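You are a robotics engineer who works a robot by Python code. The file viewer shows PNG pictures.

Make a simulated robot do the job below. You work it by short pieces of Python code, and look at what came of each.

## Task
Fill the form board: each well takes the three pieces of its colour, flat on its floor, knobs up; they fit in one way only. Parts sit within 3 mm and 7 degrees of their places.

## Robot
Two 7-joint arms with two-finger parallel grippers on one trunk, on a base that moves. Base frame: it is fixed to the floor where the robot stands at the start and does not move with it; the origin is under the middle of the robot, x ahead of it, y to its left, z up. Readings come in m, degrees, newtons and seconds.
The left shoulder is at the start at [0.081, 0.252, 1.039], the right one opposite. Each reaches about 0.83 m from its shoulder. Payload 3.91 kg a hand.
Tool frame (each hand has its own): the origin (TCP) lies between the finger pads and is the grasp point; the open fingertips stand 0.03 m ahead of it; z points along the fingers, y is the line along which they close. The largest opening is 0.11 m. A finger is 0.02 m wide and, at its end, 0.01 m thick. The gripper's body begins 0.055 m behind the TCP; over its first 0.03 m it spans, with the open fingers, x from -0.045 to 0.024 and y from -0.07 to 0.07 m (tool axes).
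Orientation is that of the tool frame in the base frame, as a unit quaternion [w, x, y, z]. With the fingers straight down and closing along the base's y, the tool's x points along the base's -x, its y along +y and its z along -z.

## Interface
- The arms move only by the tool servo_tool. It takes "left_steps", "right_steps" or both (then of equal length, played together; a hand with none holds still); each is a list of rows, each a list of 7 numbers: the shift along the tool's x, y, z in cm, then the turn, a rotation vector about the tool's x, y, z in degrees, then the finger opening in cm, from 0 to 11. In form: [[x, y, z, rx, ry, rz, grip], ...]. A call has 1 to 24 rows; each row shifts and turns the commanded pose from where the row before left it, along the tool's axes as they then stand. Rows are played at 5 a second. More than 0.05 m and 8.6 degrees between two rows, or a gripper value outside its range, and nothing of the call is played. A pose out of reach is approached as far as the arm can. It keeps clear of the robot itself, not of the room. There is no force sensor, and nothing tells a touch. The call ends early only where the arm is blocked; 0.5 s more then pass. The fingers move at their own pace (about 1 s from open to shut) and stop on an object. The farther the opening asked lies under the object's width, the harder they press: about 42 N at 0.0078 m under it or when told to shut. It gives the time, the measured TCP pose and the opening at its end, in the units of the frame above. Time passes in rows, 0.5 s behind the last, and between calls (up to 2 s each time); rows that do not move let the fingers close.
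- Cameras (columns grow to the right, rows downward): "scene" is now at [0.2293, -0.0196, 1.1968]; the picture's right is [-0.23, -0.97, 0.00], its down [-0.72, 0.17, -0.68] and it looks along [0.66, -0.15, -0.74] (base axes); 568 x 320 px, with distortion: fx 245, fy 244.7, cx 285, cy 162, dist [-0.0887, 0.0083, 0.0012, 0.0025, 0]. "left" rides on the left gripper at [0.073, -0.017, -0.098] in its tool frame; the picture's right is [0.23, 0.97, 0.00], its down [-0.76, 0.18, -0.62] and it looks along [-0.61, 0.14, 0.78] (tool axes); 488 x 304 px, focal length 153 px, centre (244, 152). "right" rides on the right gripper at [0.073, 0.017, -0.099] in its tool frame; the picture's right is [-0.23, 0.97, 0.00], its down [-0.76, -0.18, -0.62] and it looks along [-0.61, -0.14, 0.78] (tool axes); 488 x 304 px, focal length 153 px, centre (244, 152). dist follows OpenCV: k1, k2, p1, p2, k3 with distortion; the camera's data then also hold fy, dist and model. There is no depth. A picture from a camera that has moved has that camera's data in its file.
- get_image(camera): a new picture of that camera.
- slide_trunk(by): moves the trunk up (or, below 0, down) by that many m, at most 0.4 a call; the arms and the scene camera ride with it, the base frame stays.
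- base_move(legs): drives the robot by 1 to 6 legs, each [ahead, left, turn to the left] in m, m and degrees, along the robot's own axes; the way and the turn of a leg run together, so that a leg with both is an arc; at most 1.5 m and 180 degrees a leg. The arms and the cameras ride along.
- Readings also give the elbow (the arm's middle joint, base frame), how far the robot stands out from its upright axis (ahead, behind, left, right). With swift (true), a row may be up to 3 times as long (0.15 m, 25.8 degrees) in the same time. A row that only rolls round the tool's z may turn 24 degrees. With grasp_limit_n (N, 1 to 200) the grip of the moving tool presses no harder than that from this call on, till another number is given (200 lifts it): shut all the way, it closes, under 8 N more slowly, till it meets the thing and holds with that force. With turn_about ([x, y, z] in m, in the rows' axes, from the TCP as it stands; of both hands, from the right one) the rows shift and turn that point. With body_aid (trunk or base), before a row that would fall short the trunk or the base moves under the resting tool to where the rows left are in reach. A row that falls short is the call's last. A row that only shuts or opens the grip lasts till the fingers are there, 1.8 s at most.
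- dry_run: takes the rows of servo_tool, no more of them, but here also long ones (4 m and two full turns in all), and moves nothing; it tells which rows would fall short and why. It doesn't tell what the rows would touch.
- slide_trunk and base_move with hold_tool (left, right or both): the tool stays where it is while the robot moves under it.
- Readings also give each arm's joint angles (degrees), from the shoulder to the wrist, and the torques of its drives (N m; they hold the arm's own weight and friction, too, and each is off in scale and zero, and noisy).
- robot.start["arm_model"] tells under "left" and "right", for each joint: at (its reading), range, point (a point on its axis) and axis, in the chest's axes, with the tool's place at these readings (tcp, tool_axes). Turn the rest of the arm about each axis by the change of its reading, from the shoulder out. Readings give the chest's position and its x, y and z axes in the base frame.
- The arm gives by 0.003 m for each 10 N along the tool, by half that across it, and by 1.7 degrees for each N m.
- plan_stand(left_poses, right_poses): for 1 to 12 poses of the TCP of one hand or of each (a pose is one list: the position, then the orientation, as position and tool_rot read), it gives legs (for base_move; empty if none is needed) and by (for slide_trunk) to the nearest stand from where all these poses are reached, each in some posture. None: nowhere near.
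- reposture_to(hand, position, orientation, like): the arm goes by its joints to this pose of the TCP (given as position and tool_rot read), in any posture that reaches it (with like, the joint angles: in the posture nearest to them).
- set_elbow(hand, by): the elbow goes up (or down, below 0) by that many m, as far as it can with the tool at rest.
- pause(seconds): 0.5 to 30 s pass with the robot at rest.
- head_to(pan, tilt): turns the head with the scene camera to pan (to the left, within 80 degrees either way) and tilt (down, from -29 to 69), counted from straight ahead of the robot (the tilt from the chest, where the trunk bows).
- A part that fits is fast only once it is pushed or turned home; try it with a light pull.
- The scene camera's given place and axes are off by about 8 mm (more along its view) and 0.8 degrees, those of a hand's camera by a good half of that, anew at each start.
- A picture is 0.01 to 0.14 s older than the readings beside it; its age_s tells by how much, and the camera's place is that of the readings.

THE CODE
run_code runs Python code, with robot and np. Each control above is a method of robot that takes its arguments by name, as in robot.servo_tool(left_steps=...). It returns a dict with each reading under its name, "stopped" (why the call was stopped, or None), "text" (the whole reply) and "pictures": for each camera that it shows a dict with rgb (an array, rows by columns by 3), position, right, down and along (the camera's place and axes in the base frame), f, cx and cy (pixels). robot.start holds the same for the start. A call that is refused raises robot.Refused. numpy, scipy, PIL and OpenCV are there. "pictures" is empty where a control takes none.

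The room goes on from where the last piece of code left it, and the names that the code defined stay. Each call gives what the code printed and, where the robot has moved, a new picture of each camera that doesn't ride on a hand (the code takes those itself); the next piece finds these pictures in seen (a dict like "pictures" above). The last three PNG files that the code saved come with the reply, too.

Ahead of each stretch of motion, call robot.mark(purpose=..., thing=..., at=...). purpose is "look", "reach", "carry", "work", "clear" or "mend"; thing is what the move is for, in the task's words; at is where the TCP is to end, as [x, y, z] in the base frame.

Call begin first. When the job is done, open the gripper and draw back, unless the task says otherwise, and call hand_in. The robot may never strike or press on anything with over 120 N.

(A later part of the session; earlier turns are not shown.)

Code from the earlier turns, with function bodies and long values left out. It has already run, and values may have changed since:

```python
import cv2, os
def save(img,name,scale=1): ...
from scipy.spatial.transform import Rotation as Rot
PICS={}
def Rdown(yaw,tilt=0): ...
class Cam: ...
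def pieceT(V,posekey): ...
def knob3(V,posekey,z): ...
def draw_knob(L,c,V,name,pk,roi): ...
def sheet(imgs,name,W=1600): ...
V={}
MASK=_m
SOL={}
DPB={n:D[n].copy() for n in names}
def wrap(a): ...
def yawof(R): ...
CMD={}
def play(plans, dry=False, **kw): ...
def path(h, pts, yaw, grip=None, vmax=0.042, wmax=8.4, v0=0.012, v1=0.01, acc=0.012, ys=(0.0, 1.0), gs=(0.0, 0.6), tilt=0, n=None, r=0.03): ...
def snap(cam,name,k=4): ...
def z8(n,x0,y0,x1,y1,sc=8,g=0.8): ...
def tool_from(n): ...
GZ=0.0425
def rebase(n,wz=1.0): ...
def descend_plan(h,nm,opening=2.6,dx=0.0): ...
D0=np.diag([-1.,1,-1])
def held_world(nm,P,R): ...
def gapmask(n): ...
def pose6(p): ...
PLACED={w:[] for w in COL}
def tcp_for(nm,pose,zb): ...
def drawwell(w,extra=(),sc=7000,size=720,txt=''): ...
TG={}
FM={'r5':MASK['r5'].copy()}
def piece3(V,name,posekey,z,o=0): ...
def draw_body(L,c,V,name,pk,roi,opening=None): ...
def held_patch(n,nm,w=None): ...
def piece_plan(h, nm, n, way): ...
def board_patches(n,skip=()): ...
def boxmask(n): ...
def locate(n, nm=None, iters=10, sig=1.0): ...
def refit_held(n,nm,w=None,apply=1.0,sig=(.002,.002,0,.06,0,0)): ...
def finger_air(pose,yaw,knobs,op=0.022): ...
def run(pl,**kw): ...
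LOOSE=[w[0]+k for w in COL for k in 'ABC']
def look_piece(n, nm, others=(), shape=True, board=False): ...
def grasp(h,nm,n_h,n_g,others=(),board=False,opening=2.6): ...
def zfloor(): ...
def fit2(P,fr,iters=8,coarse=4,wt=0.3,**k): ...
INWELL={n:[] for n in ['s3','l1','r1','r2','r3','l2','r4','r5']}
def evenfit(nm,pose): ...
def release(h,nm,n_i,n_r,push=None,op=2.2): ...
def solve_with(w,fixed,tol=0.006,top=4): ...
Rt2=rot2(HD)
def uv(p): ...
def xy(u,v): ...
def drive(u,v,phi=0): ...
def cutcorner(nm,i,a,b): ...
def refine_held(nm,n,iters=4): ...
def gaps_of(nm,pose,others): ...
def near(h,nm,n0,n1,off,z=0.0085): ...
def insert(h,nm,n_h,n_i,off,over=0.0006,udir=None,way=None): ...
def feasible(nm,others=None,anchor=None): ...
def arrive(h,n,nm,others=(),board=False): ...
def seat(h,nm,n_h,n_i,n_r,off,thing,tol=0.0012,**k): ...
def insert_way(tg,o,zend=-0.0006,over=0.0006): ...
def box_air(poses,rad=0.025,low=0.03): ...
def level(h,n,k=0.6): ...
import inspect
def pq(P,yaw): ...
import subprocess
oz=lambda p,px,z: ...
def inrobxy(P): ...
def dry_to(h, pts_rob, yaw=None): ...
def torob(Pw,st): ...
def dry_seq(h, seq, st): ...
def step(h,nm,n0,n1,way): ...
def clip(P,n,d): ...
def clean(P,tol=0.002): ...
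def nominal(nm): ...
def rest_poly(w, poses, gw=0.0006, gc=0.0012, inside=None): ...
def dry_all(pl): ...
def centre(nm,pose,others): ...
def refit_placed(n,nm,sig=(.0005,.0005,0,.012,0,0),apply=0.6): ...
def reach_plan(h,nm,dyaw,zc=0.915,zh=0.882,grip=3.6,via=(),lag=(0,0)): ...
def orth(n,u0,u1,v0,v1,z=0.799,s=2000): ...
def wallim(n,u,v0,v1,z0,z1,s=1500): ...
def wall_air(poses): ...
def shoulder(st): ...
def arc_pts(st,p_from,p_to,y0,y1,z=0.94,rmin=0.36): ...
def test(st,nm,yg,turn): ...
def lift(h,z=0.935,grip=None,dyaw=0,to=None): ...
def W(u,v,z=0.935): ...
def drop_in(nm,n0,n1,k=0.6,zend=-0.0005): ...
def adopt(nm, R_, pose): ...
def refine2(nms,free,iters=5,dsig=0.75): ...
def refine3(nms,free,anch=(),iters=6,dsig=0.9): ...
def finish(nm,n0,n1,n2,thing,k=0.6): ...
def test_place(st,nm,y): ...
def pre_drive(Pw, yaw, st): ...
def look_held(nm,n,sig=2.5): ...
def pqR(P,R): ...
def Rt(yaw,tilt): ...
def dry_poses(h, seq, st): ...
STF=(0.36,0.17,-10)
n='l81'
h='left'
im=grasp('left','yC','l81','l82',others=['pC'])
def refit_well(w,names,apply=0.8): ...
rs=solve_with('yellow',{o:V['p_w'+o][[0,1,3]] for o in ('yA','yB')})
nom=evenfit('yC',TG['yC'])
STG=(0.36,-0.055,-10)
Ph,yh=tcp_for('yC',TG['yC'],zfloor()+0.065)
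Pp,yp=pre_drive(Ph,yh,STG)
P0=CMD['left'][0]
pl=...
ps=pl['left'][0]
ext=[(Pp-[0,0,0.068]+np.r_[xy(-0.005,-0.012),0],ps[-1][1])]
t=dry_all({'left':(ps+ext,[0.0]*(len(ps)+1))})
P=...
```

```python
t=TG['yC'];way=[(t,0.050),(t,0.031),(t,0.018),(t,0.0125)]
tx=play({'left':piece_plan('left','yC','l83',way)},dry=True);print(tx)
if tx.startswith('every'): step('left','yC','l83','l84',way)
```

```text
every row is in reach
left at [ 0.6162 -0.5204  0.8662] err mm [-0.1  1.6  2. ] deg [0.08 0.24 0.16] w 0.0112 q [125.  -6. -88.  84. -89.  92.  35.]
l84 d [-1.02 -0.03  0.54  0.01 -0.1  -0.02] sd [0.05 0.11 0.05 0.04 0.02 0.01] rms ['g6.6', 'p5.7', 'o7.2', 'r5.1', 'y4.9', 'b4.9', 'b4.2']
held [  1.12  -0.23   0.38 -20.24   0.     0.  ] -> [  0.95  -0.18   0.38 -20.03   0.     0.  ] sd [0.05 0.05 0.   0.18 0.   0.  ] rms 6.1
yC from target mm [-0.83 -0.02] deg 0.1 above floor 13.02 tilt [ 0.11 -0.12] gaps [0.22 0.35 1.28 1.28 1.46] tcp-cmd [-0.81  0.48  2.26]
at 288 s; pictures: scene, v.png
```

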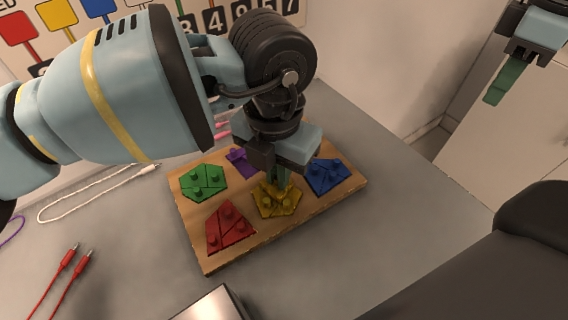

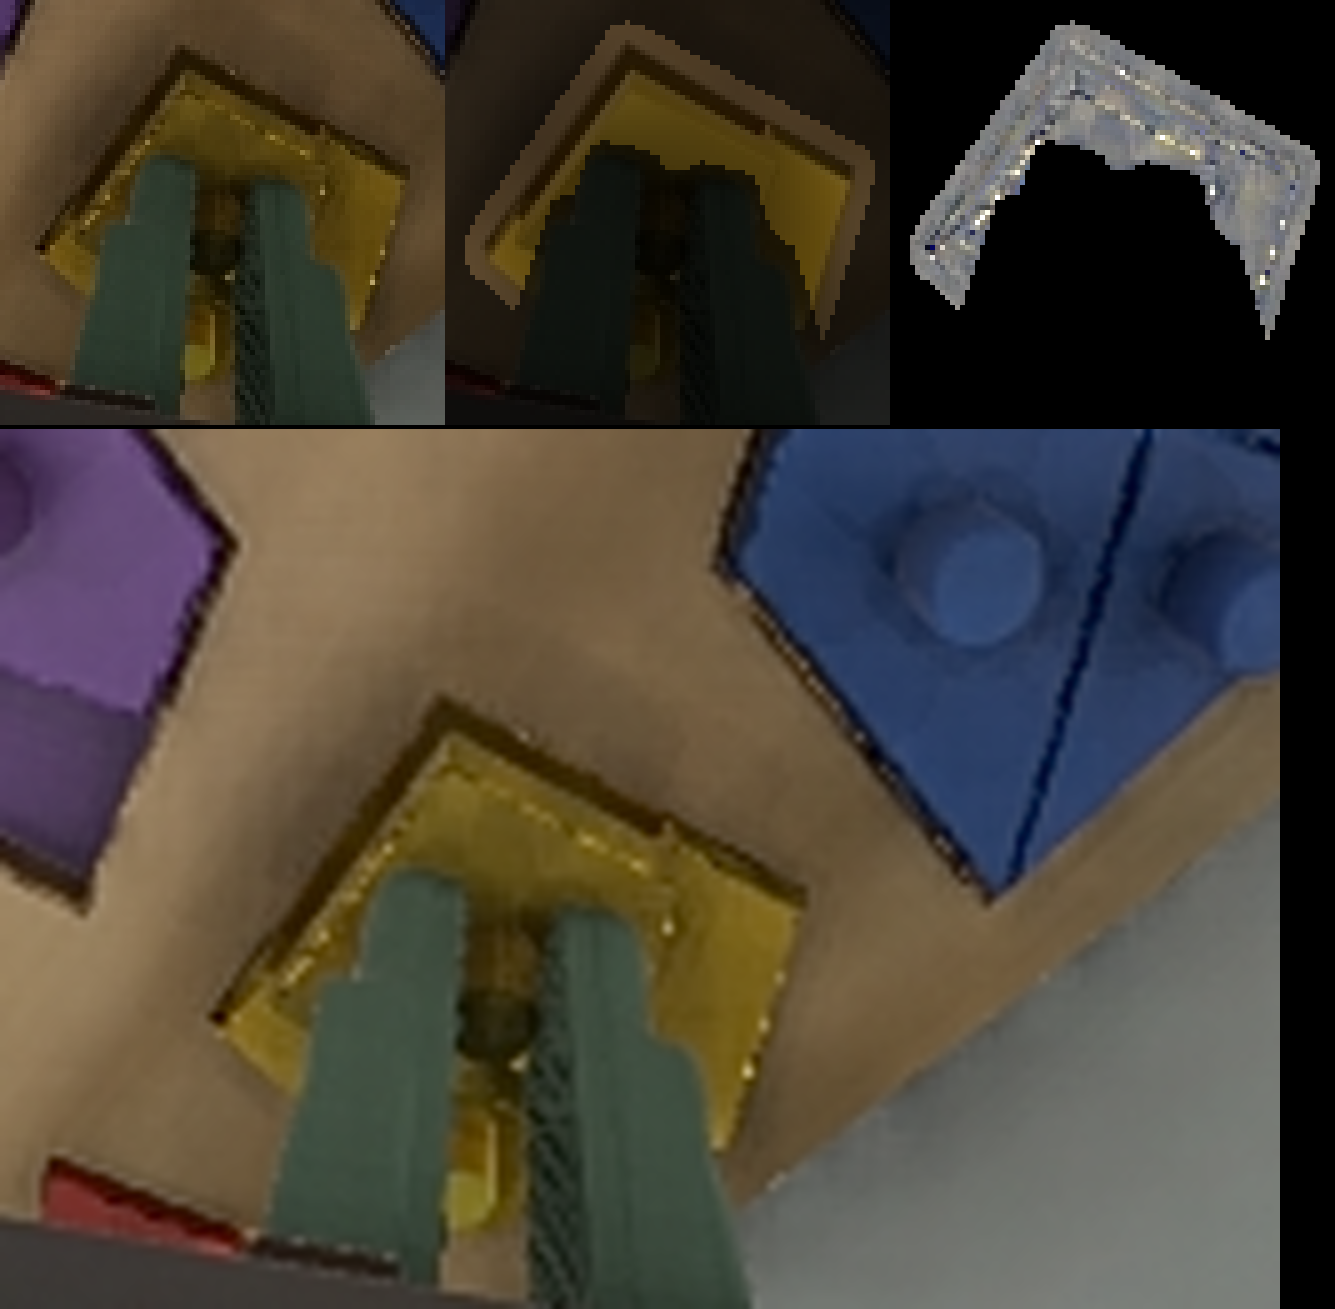

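```python
t=TG['yC'];way=[(t,0.0122),(t,0.0108),(t,0.009),(t,0.0065),(t,0.004),(t,0.0015),(t,-0.0005)]
p,z=insert('left','yC','l84','l85',np.zeros(3),way=way)
if z<0.0016 and np.linalg.norm(p[:2]-TG['yC'][:2])<0.0015:
    robot.mark(purpose="clear",thing="yellow piece",at=[float(TG['yC'][0]),float(TG['yC'][1]),0.91]);release('left','yC','l85','l86')
```

```text
left at [ 0.6164 -0.5201  0.8535] err mm [-0.7  1.9  2.8] deg [0.16 0.17 0.42] w 0.0112 q [124.  -6. -89.  85. -90.  91.  35.]
l85 d [ 0.36  0.68  1.39 -0.05 -0.07 -0.1 ] sd [0.05 0.1  0.05 0.04 0.02 0.01] rms ['g6.2', 'p5.8', 'o7.0', 'y4.4', 'b4.8', 'b3.8']
held [  1.12  -0.23   0.38 -20.24   0.     0.  ] -> [  0.95  -0.03   0.38 -19.59   0.     0.  ] sd [0.11 0.11 0.   0.24 0.   0.  ] rms 5.2
yC from target mm [0.69 0.6 ] deg 0.12 above floor 0.80 tilt [ 0.02 -0.09] gaps [0.39 0.59 0.69 0.75 1.72] tcp-cmd [-0.18  1.1   3.56]
left at [ 0.6159 -0.5201  0.8534] err mm [-1.2  1.9  2.7] deg [ 0.    0.   -0.07] w 0.022 q [124.  -6. -90.  85. -90.  90.  35.]
l86 d [-0.6  -0.03 -0.06 -0.04 -0.04 -0.  ] sd [0.05 0.1  0.05 0.04 0.02 0.01] rms ['g6.4', 'p5.2', 'o7.1', 'y6.0', 'b4.8', 'b3.3']
let go: moved [ 0.31 -0.1   0.    0.07  0.    0.  ] from target [1.  0.5] 0.19 gaps [0.4  0.4  0.4  0.66 2.   2.16] tcp moved [-0.53 -0.1  -0.13]
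at 290 s; pictures: scene, v.png
```

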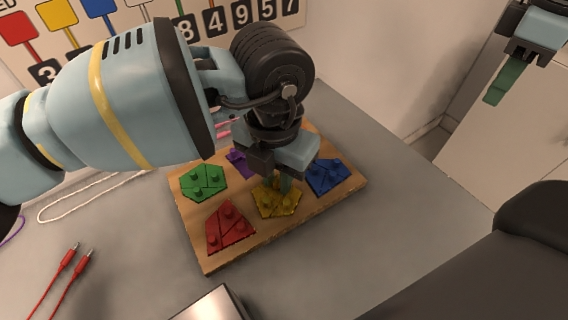

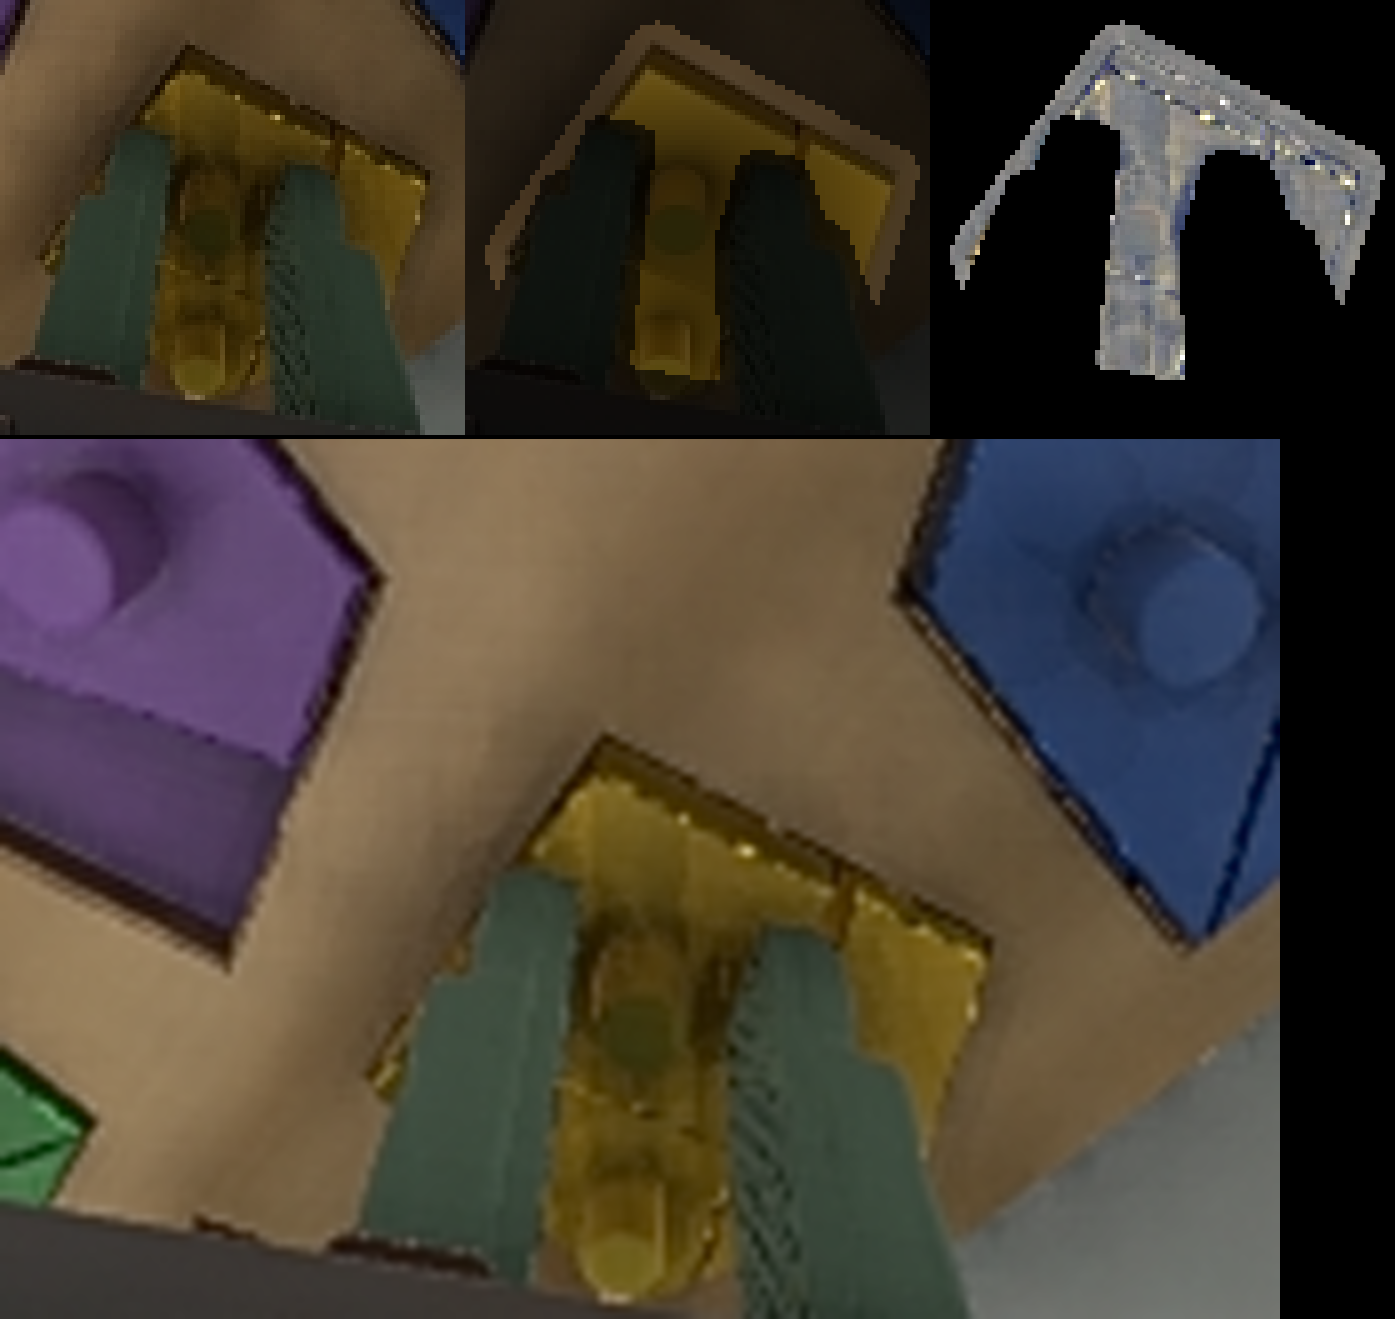

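```python
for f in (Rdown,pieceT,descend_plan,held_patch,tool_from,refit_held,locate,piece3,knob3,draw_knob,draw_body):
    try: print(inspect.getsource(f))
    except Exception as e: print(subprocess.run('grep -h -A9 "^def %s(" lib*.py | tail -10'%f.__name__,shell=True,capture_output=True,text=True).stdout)
sheet([orth('l81',0.64,1.03,0.85,1.12,s=2400),orth('l63',0.64,1.03,0.85,1.12,s=2400)],'v.png',W=1700)
```

```text
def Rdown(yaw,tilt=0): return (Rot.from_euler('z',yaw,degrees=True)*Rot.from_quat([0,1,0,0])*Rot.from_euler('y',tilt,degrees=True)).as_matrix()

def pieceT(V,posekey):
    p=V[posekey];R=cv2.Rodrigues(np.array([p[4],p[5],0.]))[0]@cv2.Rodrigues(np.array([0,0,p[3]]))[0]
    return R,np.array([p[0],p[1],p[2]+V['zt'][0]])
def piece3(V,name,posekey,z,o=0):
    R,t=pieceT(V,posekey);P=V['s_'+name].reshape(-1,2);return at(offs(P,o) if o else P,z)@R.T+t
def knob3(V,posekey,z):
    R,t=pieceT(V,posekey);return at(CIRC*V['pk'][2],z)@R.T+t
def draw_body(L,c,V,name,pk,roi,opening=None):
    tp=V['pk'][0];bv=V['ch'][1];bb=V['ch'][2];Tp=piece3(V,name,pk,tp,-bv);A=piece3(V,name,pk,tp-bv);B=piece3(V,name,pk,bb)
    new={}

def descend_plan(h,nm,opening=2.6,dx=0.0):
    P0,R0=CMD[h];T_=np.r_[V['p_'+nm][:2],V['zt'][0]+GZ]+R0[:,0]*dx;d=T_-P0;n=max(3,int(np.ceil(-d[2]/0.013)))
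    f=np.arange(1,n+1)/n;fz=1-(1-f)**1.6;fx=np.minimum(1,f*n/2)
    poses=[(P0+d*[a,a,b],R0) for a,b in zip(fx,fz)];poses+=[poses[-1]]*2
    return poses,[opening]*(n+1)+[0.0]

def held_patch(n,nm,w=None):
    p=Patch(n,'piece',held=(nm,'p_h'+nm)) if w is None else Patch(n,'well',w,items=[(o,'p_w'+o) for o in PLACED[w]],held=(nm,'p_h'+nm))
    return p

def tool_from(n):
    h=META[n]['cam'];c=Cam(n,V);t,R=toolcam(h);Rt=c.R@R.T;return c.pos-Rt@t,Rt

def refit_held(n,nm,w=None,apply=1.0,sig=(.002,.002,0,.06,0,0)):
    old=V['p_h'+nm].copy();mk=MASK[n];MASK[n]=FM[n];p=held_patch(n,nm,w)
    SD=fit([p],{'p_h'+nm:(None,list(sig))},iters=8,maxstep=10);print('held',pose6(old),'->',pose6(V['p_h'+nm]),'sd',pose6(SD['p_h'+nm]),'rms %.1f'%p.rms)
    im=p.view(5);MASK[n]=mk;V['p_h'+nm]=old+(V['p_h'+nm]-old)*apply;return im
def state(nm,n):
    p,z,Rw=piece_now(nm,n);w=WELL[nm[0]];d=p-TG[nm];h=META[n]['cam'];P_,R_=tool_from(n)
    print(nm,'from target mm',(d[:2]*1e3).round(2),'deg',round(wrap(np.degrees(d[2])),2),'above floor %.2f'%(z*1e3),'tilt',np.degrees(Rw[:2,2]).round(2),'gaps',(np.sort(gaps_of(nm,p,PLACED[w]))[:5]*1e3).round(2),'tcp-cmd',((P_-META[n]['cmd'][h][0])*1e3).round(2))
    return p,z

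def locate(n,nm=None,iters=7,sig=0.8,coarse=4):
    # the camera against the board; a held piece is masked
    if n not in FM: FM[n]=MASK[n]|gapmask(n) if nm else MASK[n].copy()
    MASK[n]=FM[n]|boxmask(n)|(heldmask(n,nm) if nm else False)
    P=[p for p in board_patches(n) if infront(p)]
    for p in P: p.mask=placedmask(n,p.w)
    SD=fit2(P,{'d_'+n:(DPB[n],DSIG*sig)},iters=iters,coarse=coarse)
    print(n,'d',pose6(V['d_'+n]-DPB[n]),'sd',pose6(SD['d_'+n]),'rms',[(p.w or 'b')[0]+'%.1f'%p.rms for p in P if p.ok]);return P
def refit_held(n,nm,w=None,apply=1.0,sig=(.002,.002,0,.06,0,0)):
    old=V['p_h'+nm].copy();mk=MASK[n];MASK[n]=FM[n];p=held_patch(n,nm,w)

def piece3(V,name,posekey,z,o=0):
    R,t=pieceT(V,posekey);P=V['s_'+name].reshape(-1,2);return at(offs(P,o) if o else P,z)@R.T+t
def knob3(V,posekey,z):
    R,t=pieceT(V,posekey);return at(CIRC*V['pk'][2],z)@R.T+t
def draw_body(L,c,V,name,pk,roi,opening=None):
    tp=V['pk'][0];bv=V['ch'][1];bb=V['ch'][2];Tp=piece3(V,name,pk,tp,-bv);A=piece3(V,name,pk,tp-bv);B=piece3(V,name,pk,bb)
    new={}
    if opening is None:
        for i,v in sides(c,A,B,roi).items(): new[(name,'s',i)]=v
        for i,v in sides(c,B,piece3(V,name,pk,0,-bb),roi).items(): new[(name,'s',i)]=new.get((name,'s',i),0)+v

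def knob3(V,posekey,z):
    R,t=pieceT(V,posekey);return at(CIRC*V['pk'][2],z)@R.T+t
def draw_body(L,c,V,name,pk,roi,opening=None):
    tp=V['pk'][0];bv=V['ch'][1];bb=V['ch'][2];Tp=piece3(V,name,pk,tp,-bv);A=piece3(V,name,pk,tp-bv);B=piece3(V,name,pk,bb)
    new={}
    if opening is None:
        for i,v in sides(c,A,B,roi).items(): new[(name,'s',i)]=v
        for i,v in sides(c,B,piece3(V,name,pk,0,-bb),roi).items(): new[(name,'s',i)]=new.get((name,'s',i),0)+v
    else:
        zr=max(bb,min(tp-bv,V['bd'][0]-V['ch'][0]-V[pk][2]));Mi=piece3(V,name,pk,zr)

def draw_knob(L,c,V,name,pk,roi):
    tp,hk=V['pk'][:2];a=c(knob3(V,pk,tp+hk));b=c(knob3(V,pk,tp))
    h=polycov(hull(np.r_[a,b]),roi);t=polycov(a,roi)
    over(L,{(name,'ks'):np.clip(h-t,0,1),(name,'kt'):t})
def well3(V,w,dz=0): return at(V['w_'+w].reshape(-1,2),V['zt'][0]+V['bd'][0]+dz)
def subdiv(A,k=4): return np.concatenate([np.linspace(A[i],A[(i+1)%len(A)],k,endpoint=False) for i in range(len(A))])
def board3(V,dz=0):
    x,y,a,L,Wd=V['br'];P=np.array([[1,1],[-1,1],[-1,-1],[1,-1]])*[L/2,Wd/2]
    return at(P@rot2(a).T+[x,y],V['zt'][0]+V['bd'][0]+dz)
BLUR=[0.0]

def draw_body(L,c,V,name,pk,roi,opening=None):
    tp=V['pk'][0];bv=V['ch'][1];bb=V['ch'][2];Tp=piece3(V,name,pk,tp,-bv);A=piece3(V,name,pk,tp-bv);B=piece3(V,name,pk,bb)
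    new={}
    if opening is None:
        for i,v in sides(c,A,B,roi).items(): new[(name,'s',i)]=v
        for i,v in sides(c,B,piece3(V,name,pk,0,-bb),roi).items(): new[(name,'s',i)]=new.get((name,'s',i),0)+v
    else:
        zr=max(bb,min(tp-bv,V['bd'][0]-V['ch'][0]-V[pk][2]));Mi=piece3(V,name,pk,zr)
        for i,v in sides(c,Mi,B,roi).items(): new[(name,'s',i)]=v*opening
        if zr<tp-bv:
at 290 s; pictures: v.png
```

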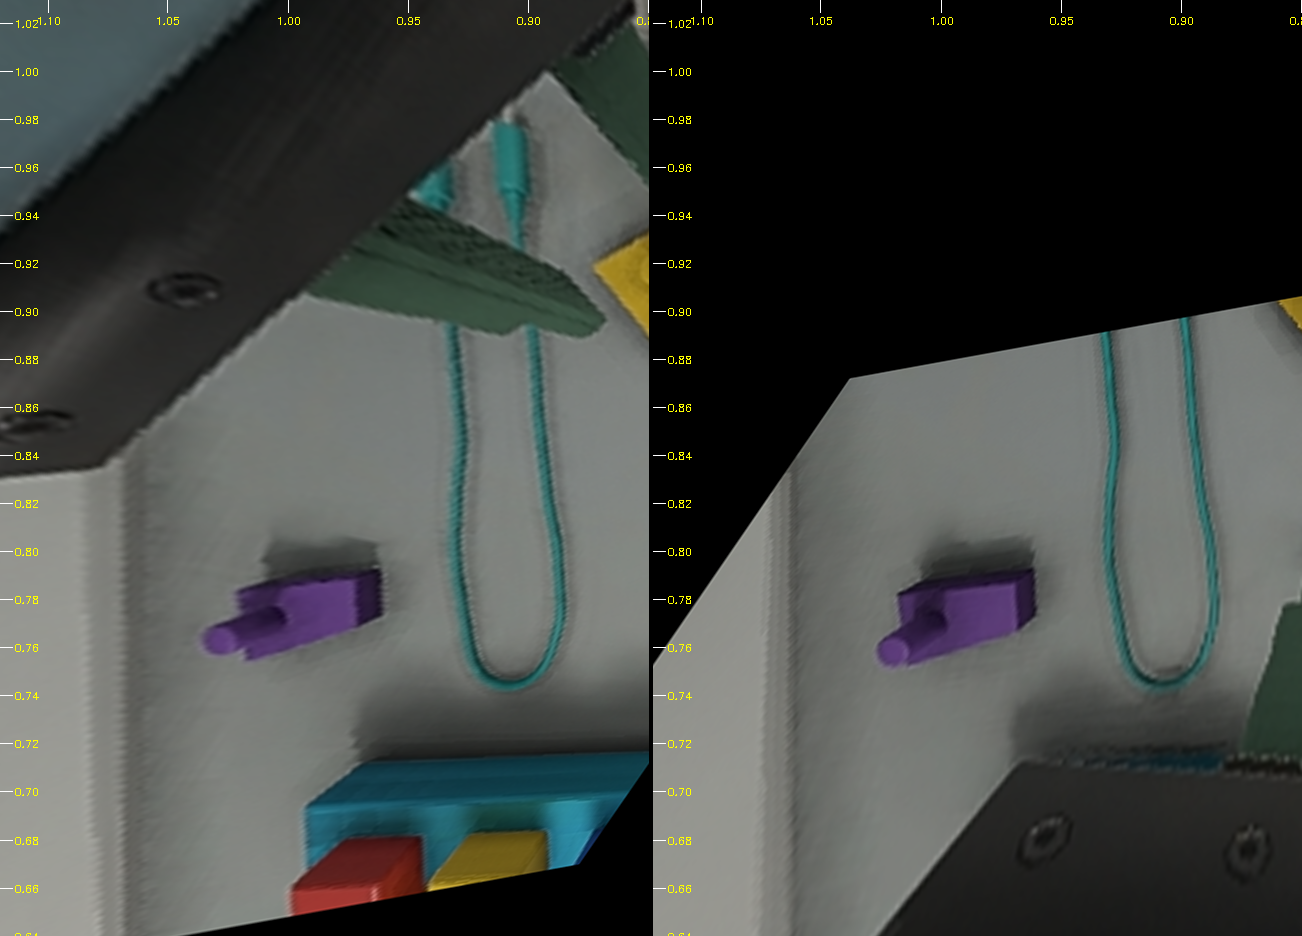

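```python
TILT=-12.0
def grip_tcp(k,zb,R): return np.r_[k[:2],zb+0.0208]-0.0235*R[:,2]
def init_held_t(nm,P,R):
    Rp,tp=pieceT(V,'p_'+nm);M=R@D0;t=M.T@(tp-P)+[0,0,GZ];Rr=M.T@Rp
    ax=np.cross([0,0,1.],Rr[:,2]);rv=ax/max(np.linalg.norm(ax),1e-9)*np.arcsin(np.linalg.norm(ax));Rz=Rot.from_rotvec(rv).as_matrix().T@Rr
    V['p_h'+nm]=np.array([t[0],t[1],t[2],np.arctan2(Rz[1,0],Rz[0,0]),rv[0],rv[1]])
def tool_for(nm,pose,zb):
    Rp,tp=pieceT(V,'p_h'+nm);M=Rot.from_euler('z',pose[2]).as_matrix()@Rp.T
    return np.r_[pose[:2],zb]-M@(tp-[0,0,V['zt'][0]+GZ]),M@D0
RECT=np.array([[x,y,z] for x in(-0.045,0.026) for y in(-0.072,0.072) for z in(-0.055,-0.11)]+[[0.1,y,-0.1] for y in(-0.04,0.02)])
def wall_air2(poses):
    U=np.array([uv(P+R@b) for P,R in poses for b in RECT]+[uv(P-R[:,2]*0.19)+0.072 for P,R in poses]);return round(1.013-U[:,0].max(),3),round(1.064-U[:,1].max(),3)
Rg=Rdown(48,TILT);Pg=grip_tcp(V['p_pC'],V['zt'][0],Rg);print(uv(Pg),Pg[2],wall_air2([(Pg,Rg)]))
init_held_t('pC',Pg,Rg);print(pose6(V['p_hpC']),[x.round(4) for x in held_world('pC',Pg,Rg)],V['p_pC'][:2])
Pq,Rq_=tool_for('pC',SOL['purple'][2],zfloor());print(uv(Pq),Pq[2],yawof(Rq_),np.abs(Rq_-Rdown(yawof(Rq_),TILT)).max(),wall_air2([(Pq,Rq_)]))
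print('place',dry_poses('left',[(Pq+[0,0,0.065],yawof(Rq_),TILT),(Pq-[0,0,0.002]+np.r_[xy(0,-0.012),0],yawof(Rq_),TILT)],STG))
print('pick',dry_poses('left',[(W(0.83,0.4),80,0),(W(0.8,0.8),60,TILT),(Pg+[0,0,0.08],48,TILT),(Pg-[0,0,0.002]+np.r_[xy(0.004,0.008),0],48,TILT)],STF))
rebase('l86',wz=0.7);level('left','l86')
P0=CMD['left'][0]
pl={'left':path('left',[np.r_[P0[:2],0.925],W(0.82,0.18,0.935)],-18,grip=3.6,ys=(0.03,0.0),gs=(0.3,),r=0.025,v1=0.016)}
ps=pl['left'][0];t=dry_all(pl);print(len(ps),wall_air2(ps),box_air(ps),t)
```

```text
[0.7754 0.9889] 0.8430841122424457 (0.159, 0.02)
[ -4.32   0.    -1.35 -48.     0.    12.  ] [array([[ 1., -0., -0.],
       [ 0.,  1., -0.],
       [-0., -0.,  1.]]), array([1.0915, 0.6319, 0.7993])] [1.0915 0.6319]
[ 0.8307 -0.2314] 0.8550841122424457 136.94311974896573 4.440892098500626e-16 (0.057, 1.216)
place ok
pick ok
rebase left [-0.71  1.    3.43] rot [ 0.02 -0.06 -0.13]
14 (0.119, 0.812) 0.072 every row is in reach
at 290 s; pictures: scene
```

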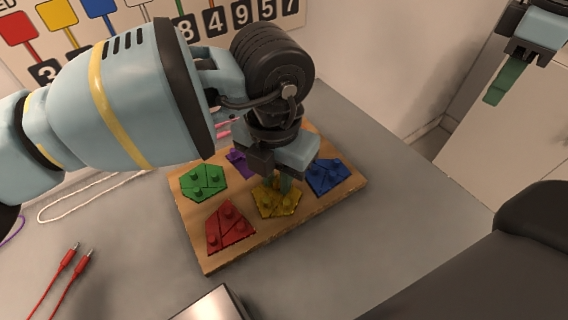

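```python
robot.mark(purpose="reach",thing="purple piece",at=[float(x) for x in Pg])
run(pl);drive(*STF)
print(uv(CMD['left'][0]),yawof(CMD['left'][1]))
Hv=Pg+np.r_[xy(-0.001,-0.006),0.04]
pl={'left':path('left',[W(0.80,0.78,0.93),Hv+np.r_[xy(0,-0.012),0.035],Hv],wrap(48-yawof(CMD['left'][1])),tilt=TILT,ys=(0.0,0.12),r=0.03,v1=0.012)}
ps=pl['left'][0];t=dry_all(pl);print(len(ps),wall_air2(ps),box_air(ps),t)
if t.startswith('every') and min(wall_air2(ps))>0.02:
    run(pl)
    n='l87';h='left';snap(h,n);save(PICS[n]['rgb'],'b.png',3)
    INWELL[n]=sum(PLACED.values(),[]);V['d_'+n][:3]+=[-0.0005,-0.003,0.0];DPB[n][:3]=V['d_'+n][:3]
    P=look_piece(n,'pC',[])
    sheet([p.view(6) for p in P if p.ok],'v.png',W=1800)
```

```text
14 rows
left at [ 0.8288 -0.1369  0.9343] err mm [ 0.8  1.9 -0.7] deg [-0.21  0.27  0.36] w 0.0357 q [122.  69. -73. 125. -80. 103. -16.]
base [0.3589 0.1655] -9.8 t 295.8
[0.8214 0.4083] 74.4853857837163
16 (0.118, 0.026) 0.112 every row is in reach
16 rows
left at [1.0836 0.6234 0.8801] err mm [-1.5  0.3 -3. ] deg [-0.11  0.39 -0.05] w 0.0357 q [ 109.   95.  -72.   47.  -98.   84. -148.]
l87 d [-0.59 -2.65 -0.12 -0.08  0.02  0.  ] rms [3.6]
at 299 s; pictures: scene, b.png, v.png
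```

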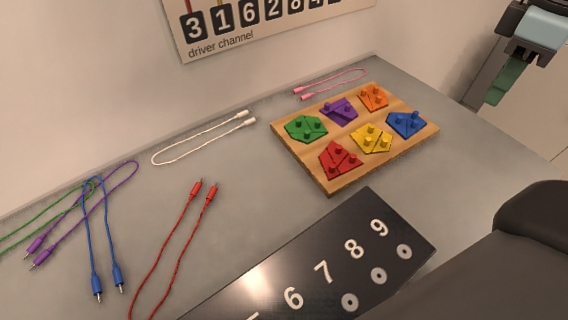

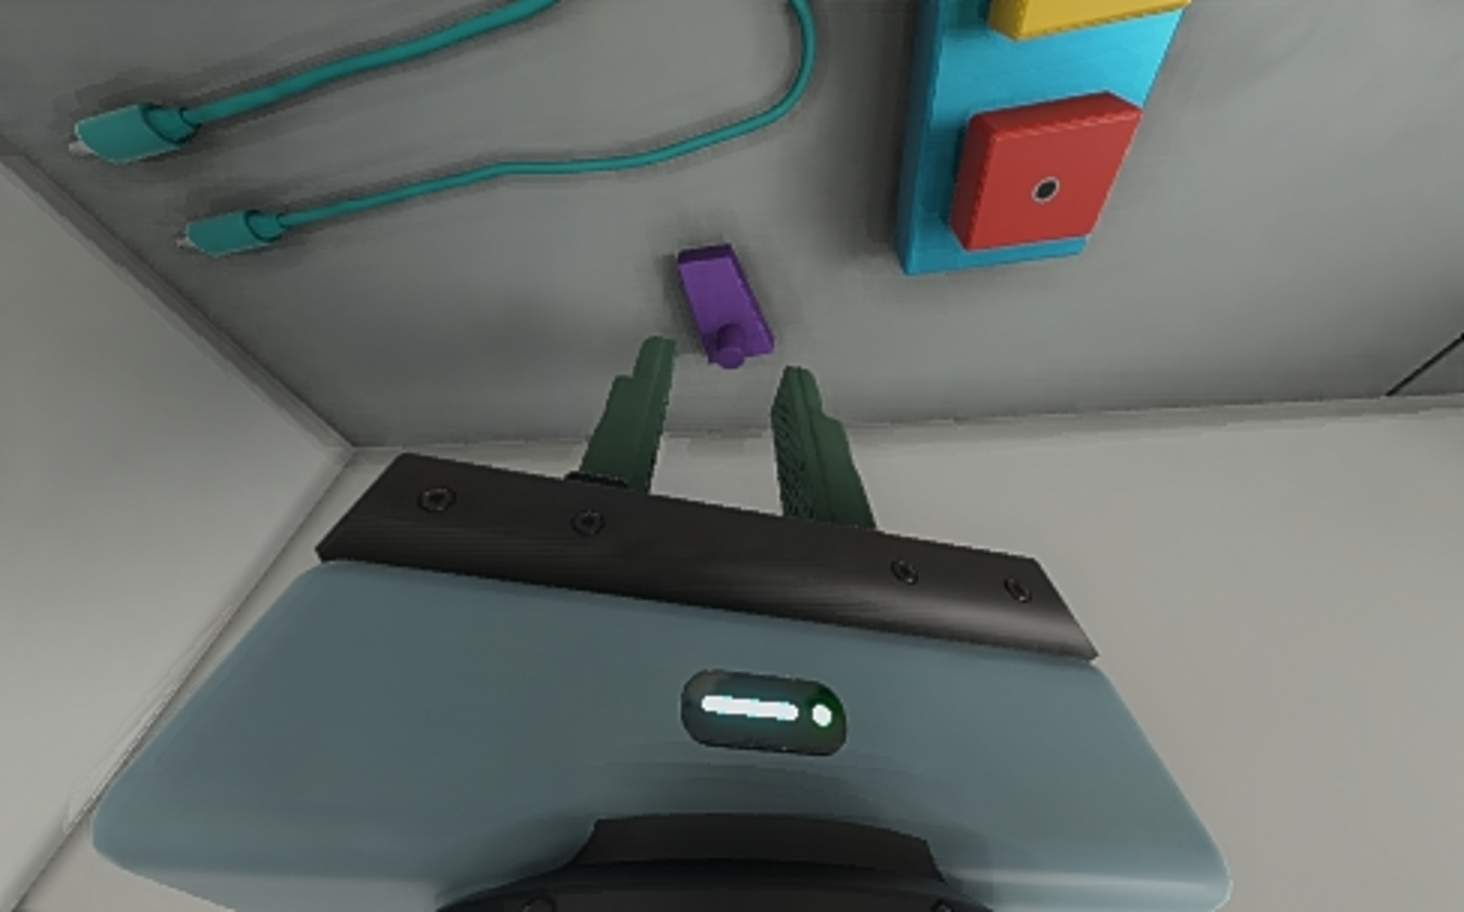

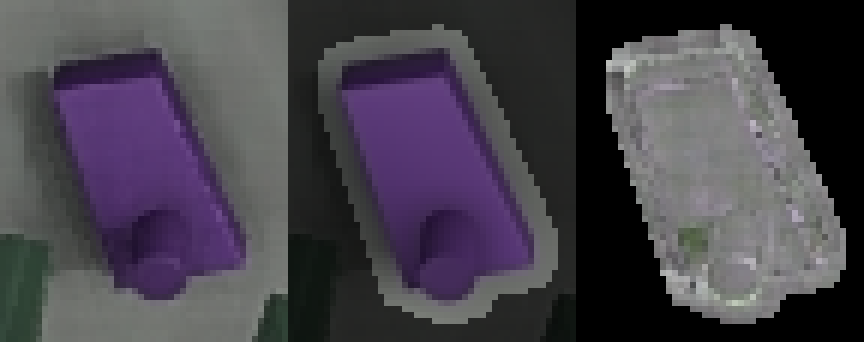

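```python
def orth_raw(n,u0,u1,v0,v1,z,s=2500):
    U,Vv=np.meshgrid(np.arange(u1,u0,-1/s),np.arange(v1,v0,-1/s),indexing='ij')
    X=np.c_[np.c_[U.ravel(),Vv.ravel()]@Rt2.T,np.full(U.size,z)]
    c=Cam(n,V);q=c(X).astype(np.float32)
    return cv2.remap(PICS[n]['f32'],q[:,0].reshape(U.shape),q[:,1].reshape(U.shape),cv2.INTER_CUBIC)
def teal(n):
    im=orth_raw(n,0.735,0.87,0.875,0.945,0.8012);return im,np.clip((im[...,1]+im[...,2])/2-im[...,0]-12,0,None)
def centre_line(n):
    im,t=teal(n);w=t[:,:88];vs=0.945-np.arange(88)/2500
    return (w*vs).sum(1)/np.maximum(w.sum(1),1e-6),w.sum(1),t
ims=[]
for n in ('l63','l64','l81','l87'):
    cl,ws,t=centre_line(n);ims.append(np.clip(teal(n)[0],0,255).astype(np.uint8))
    col=t[270:,70:100];us=0.87-np.arange(270,len(t))/2500
    print(n,'cable v at u=.86,.83,.80,.77:',[round(float(cl[i-8:i+8].mean())*1e3,2) for i in (25,100,175,250)],'loop end u',round(float((col.sum(1)*us).sum()/max(col.sum(),1e-6))*1e3,2))
sheet(ims,'v.png',W=1700)
```

```text
l63 cable v at u=.86,.83,.80,.77: [927.88, 928.16, 929.2, 924.75] loop end u 746.91
l64 cable v at u=.86,.83,.80,.77: [927.7, 927.98, 928.92, 924.47] loop end u 753.1
l81 cable v at u=.86,.83,.80,.77: [927.6, 927.86, 928.86, 924.54] loop end u 746.95
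l87 cable v at u=.86,.83,.80,.77: [927.87, 928.1, 929.16, 924.89] loop end u 746.17
at 299 s; pictures: v.png
```

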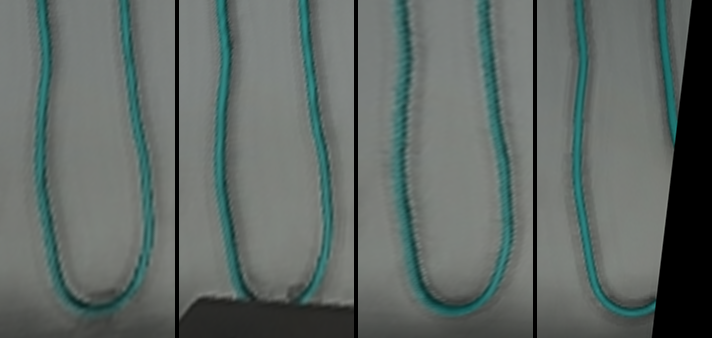

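```python
P=refine3(['pC'],['l87'],[])
h='left';nm='pC';n_h,n_g='l87','l88'
rebase(n_h,wz=1.0);c0=CMD[h][0].copy();P0,R0=CMD[h]
T_=grip_tcp(V['p_pC'],V['zt'][0],R0);d=T_-P0;print(d*1e3)
f=np.arange(1,5)/4;fz=1-(1-f)**1.6;fx=np.minimum(1,f*4/2)
poses=[(P0+d*[a,a,b],R0) for a,b in zip(fx,fz)];poses+=[poses[-1]]*2
plg={h:(poses,[2.6]*5+[0.0])};t=play(plg,dry=True);print(t,wall_air2(poses))
if t.startswith('every'):
    play(plg,grasp_limit_n=20)
    snap(h,n_g);FM[n_g]=MASK[n_g]|gapmask(n_g)|boxmask(n_g);MASK[n_g]=FM[n_g]
    INWELL[n_g]=sum(PLACED.values(),[]);P_=tool_from(n_h)[0]+CMD[h][0]-c0+[0,0,0.0005];print('reading vs expected',((tool_from(n_g)[0]-P_)*1e3).round(2), 'before',((V['d_l87'][:3])*1e3).round(2))
    V['d_'+n_g][:3]+=P_-tool_from(n_g)[0];DPB[n_g][:3]=V['d_'+n_g][:3]
    P_,R_=tool_from(n_g);init_held_t(nm,P_,R_);V['p_hpC'][1]=0
    im=refit_held(n_g,nm,sig=(.003,.003,0,.1,0,0));im=refit_held(n_g,nm);LOOSE.remove(nm)
    refit_held(n_g,nm,sig=(.002,.002,.001,.06,0,0),apply=0)
    cl,ws,t=centre_line(n_g);print('cable',[round(float(cl[i-8:i+8].mean())*1e3,2) for i in (25,100,175,250)])
    sheet([im,z8(n_g,180,50,320,170,6)],'v.png',W=1700);save(PICS[n_g]['rgb'],'b.png',3)
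```

```text
pC <105> 19.6 <87> 47.2 <88> 28.8 <80> 46.1  A=1115 [1.0915 0.6319]
[('l45', 'pC', 4.3), ('l57', 'pC', 5.9), ('l63', 'pC', 4.1), ('l64', 'pC', 4.3), ('l81', 'pC', 4.8), ('l87', 'pC', 3.4)]
rebase left [-2.99 -5.81 -2.18] rot [-0.13  0.45 -0.01]
[  6.1568  10.9782 -37.819 ]
every row is in reach (0.159, 0.02)
left at [1.0887 0.6344 0.8439] err mm [0.5 6.1 0.8] deg [-0.08  0.02  0.08] w 0.0108 q [ 105.   93.  -76.   41.  -91.   77. -152.]
reading vs expected [0.48 6.19 0.11] before [-1.14 -5.75  0.04]
held [ -4.37   0.    -1.84 -48.08   0.01  11.92] -> [ -4.06  -0.11  -1.84 -51.56   0.01  11.92] sd [0.05 0.08 0.   0.21 0.   0.  ] rms 3.0
held [ -4.06  -0.11  -1.84 -51.56   0.01  11.92] -> [ -4.06  -0.12  -1.84 -51.58   0.01  11.92] sd [0.05 0.08 0.   0.21 0.   0.  ] rms 3.0
held [ -4.06  -0.12  -1.84 -51.58   0.01  11.92] -> [ -4.15  -0.13  -1.52 -51.6    0.01  11.92] sd [0.13 0.09 0.44 0.22 0.   0.  ] rms 3.0
cable [928.37, 928.65, 929.63, 925.26]
at 302 s; pictures: scene, v.png, b.png
```

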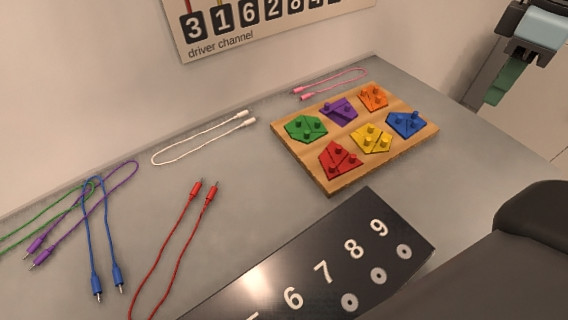

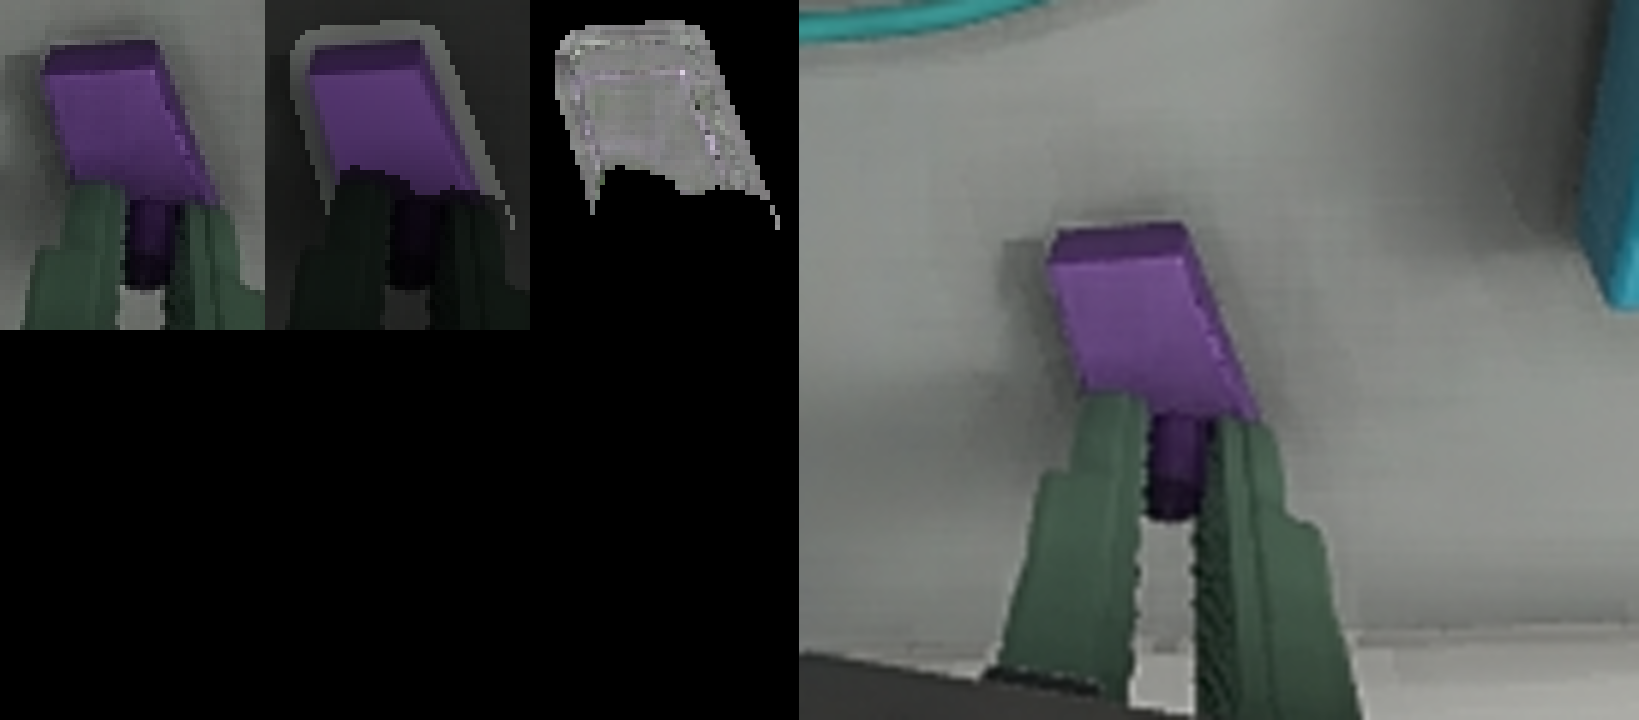

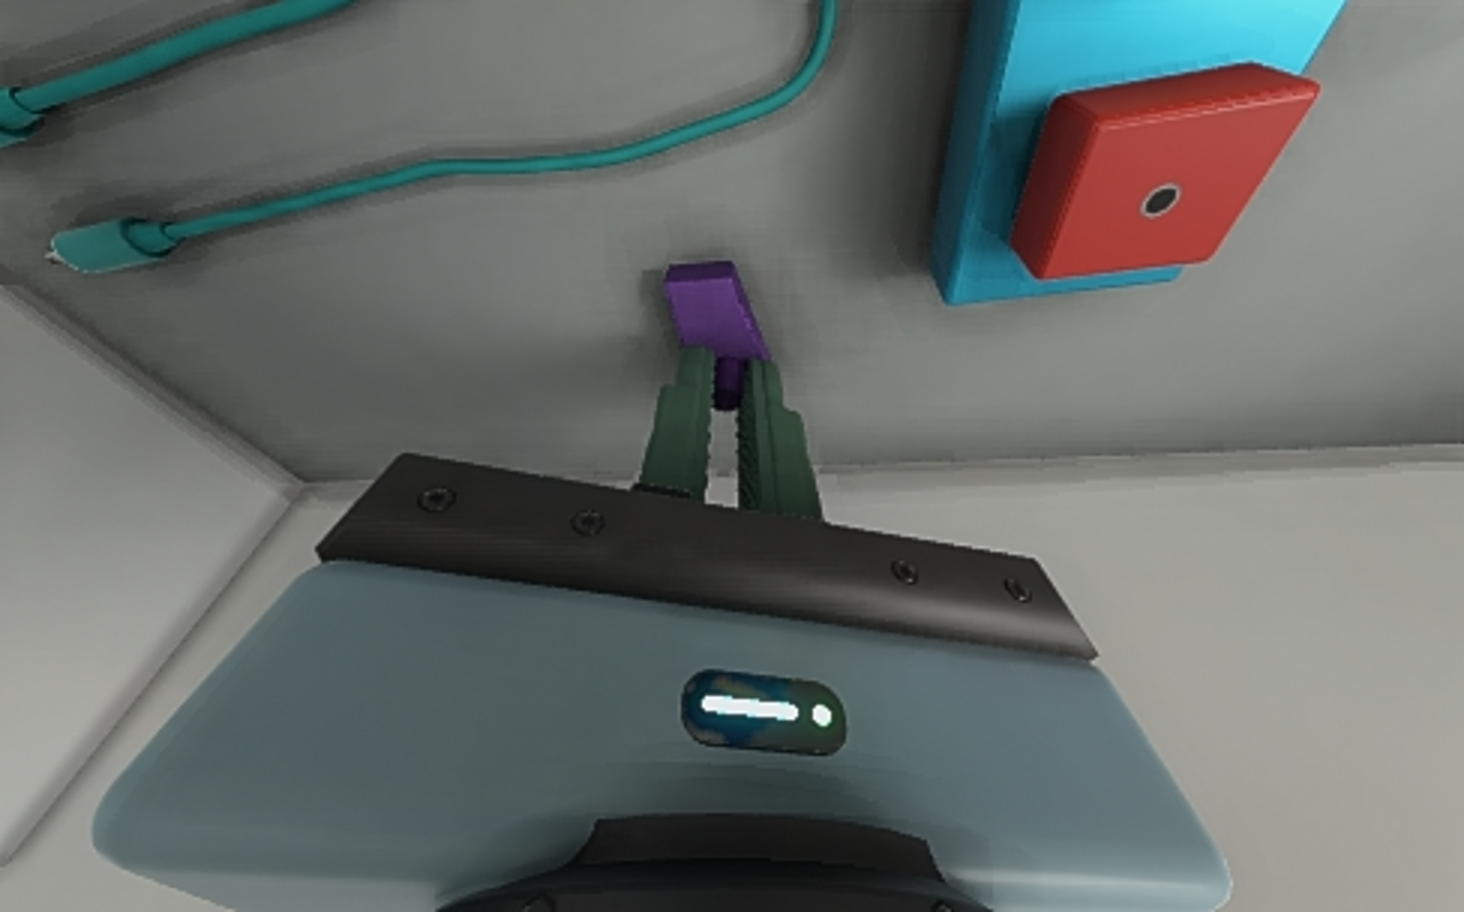

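```python
V['p_hpC'][[0,2]]+=[-0.00004,0.00015]
refit_well('purple',['l83','l84','l86','l80'])
rs=solve_with('purple',{o:V['p_w'+o][[0,1,3]] for o in ('pA','pB')});print([round(r[1]*1e3,2) for r in rs])
TG['pC']=centre('pC',rs[0][0][2],['pA','pB']);nom=evenfit('pC',TG['pC']);print(((TG['pC']-nom)*[1e3,1e3,57.3]).round(2))
sheet([drawwell('purple',[('pC',TG['pC'],(255,0,0))])],'a.png')
rebase('l88',wz=0.7);level('left','l88')
Ph,Rh=tool_for('pC',TG['pC']+np.r_[-0.002,-0.005,0],zfloor()+0.065);yh=yawof(Rh)
print('finger air',finger_air(TG['pC'],yh,[V['p_w'+o][:2] for o in sum(PLACED.values(),[])]),yh)
Pp,yp=pre_drive(Ph,yh,STG);print(uv(Pp),Pp[2],yp)
P0=CMD['left'][0]
pl={'left':path('left',[np.r_[P0[:2]+xy(0,-0.006),0.925],W(0.80,0.75,0.93),W(0.83,0.30,0.925),Pp],wrap(yp-yawof(CMD['left'][1])),tilt=TILT,ys=(0.14,0.0),r=0.025,v1=0.016)}
ps=pl['left'][0];print(len(ps),wall_air2(ps),box_air(ps,rad=0.045,low=0.045))
ext=[(Pp-[0,0,0.068]+np.r_[xy(0.003,-0.008),0],ps[-1][1])]
t=dry_all({'left':(ps+ext,[0.0]*(len(ps)+1))});print(t)
```

```text
pB moved [-0.35 -0.43  0.    0.21  0.    0.  ]
pA moved [ 0.07 -0.03  0.    0.27  0.    0.  ]
[5.7, 5.4, 4.9, 6.6]
[-0.12, -0.12, -2.97, -8.51]
pC entry offset [ 0.01 -0.05] 0.1 air along the way [1.28, 1.26, 1.25, 1.24]
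gaps [1.28 1.3  1.36 1.39 1.39 1.44 1.5  1.64]
pC g=0.80 [(47, 0.75, 0.85), (29, 0.94, 0.66)]
[ 0.13 -0.5   0.22]
rebase left [0.  0.  0.5] rot [-0.07  0.04  0.08]
finger air 0.006721872349913461 140.70342125279845
[ 0.8306 -0.0146] 0.9203828723465706 140.90342125279844
28 (0.057, 0.021) 0.098
every row is in reach
at 302 s; pictures: scene, a.png
```

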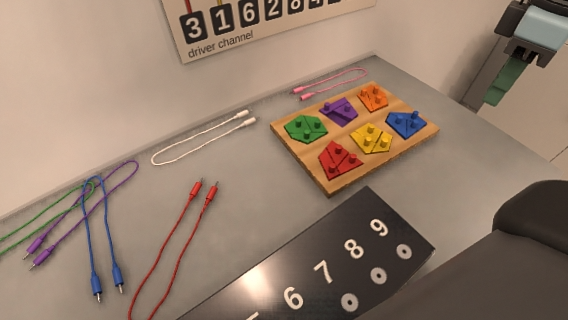

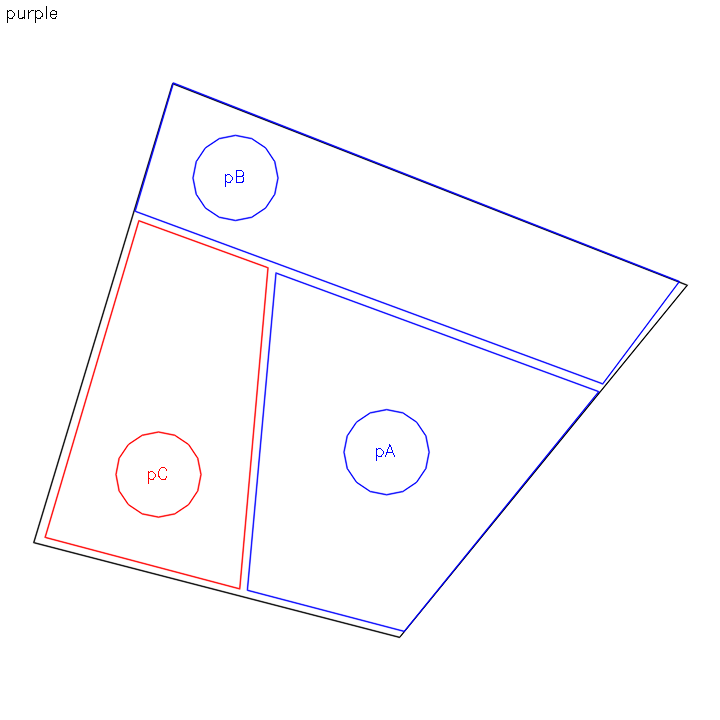

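```python
robot.mark(purpose="carry",thing="purple piece",at=[float(x) for x in tool_for('pC',TG['pC'],zfloor())[0]])
run(pl);drive(*STG)
P=look_held('pC','l89')
refit_held('l89','pC','purple',apply=0,sig=(.002,.002,.001,.06,.03,.03))
```

```text
24 rows
left at [ 0.8144 -0.1936  0.9248] err mm [0.3 7.5 2.5] deg [-0.19  0.37  0.13] w 0.0108 q [133.  16. -90.  92. -70.  98.  59.]
4 rows
left at [ 0.7674 -0.3172  0.9233] err mm [2.2 6.1 2.9] deg [-0.03  0.56  0.12] w 0.0108 q [133.  -7. -91.  63. -70.  98.  64.]
base [ 0.3608 -0.0527] -9.9 t 311.3
l89 d [ 1.02 -0.94 -0.63  0.09 -0.2  -0.08] sd [0.04 0.13 0.05 0.03 0.01 0.01] rms ['g6.2', 'p4.5', 'o5.4', 'r4.8', 'y5.6', 'b5.3', 'b5.2']
held [ -4.1   -0.12  -1.69 -51.58   0.01  11.92] -> [ -4.34  -0.14  -1.69 -51.75   0.01  11.92] sd [0.07 0.08 0.   0.18 0.   0.  ] rms 4.7
pC from target mm [2.53 3.29] deg 0.27 above floor 67.71 tilt [0.32 0.12] gaps [-2.68 -2.17  0.04  0.23  2.97] tcp-cmd [ 1.72 -0.25  2.69]
held [ -4.1   -0.12  -1.69 -51.58   0.01  11.92] -> [ -4.9   -0.5   -1.81 -52.7   -0.35  14.89] sd [0.16 0.12 0.51 0.19 0.49 0.49] rms 4.7
at 311 s; pictures: scene, v.png, b.png
```

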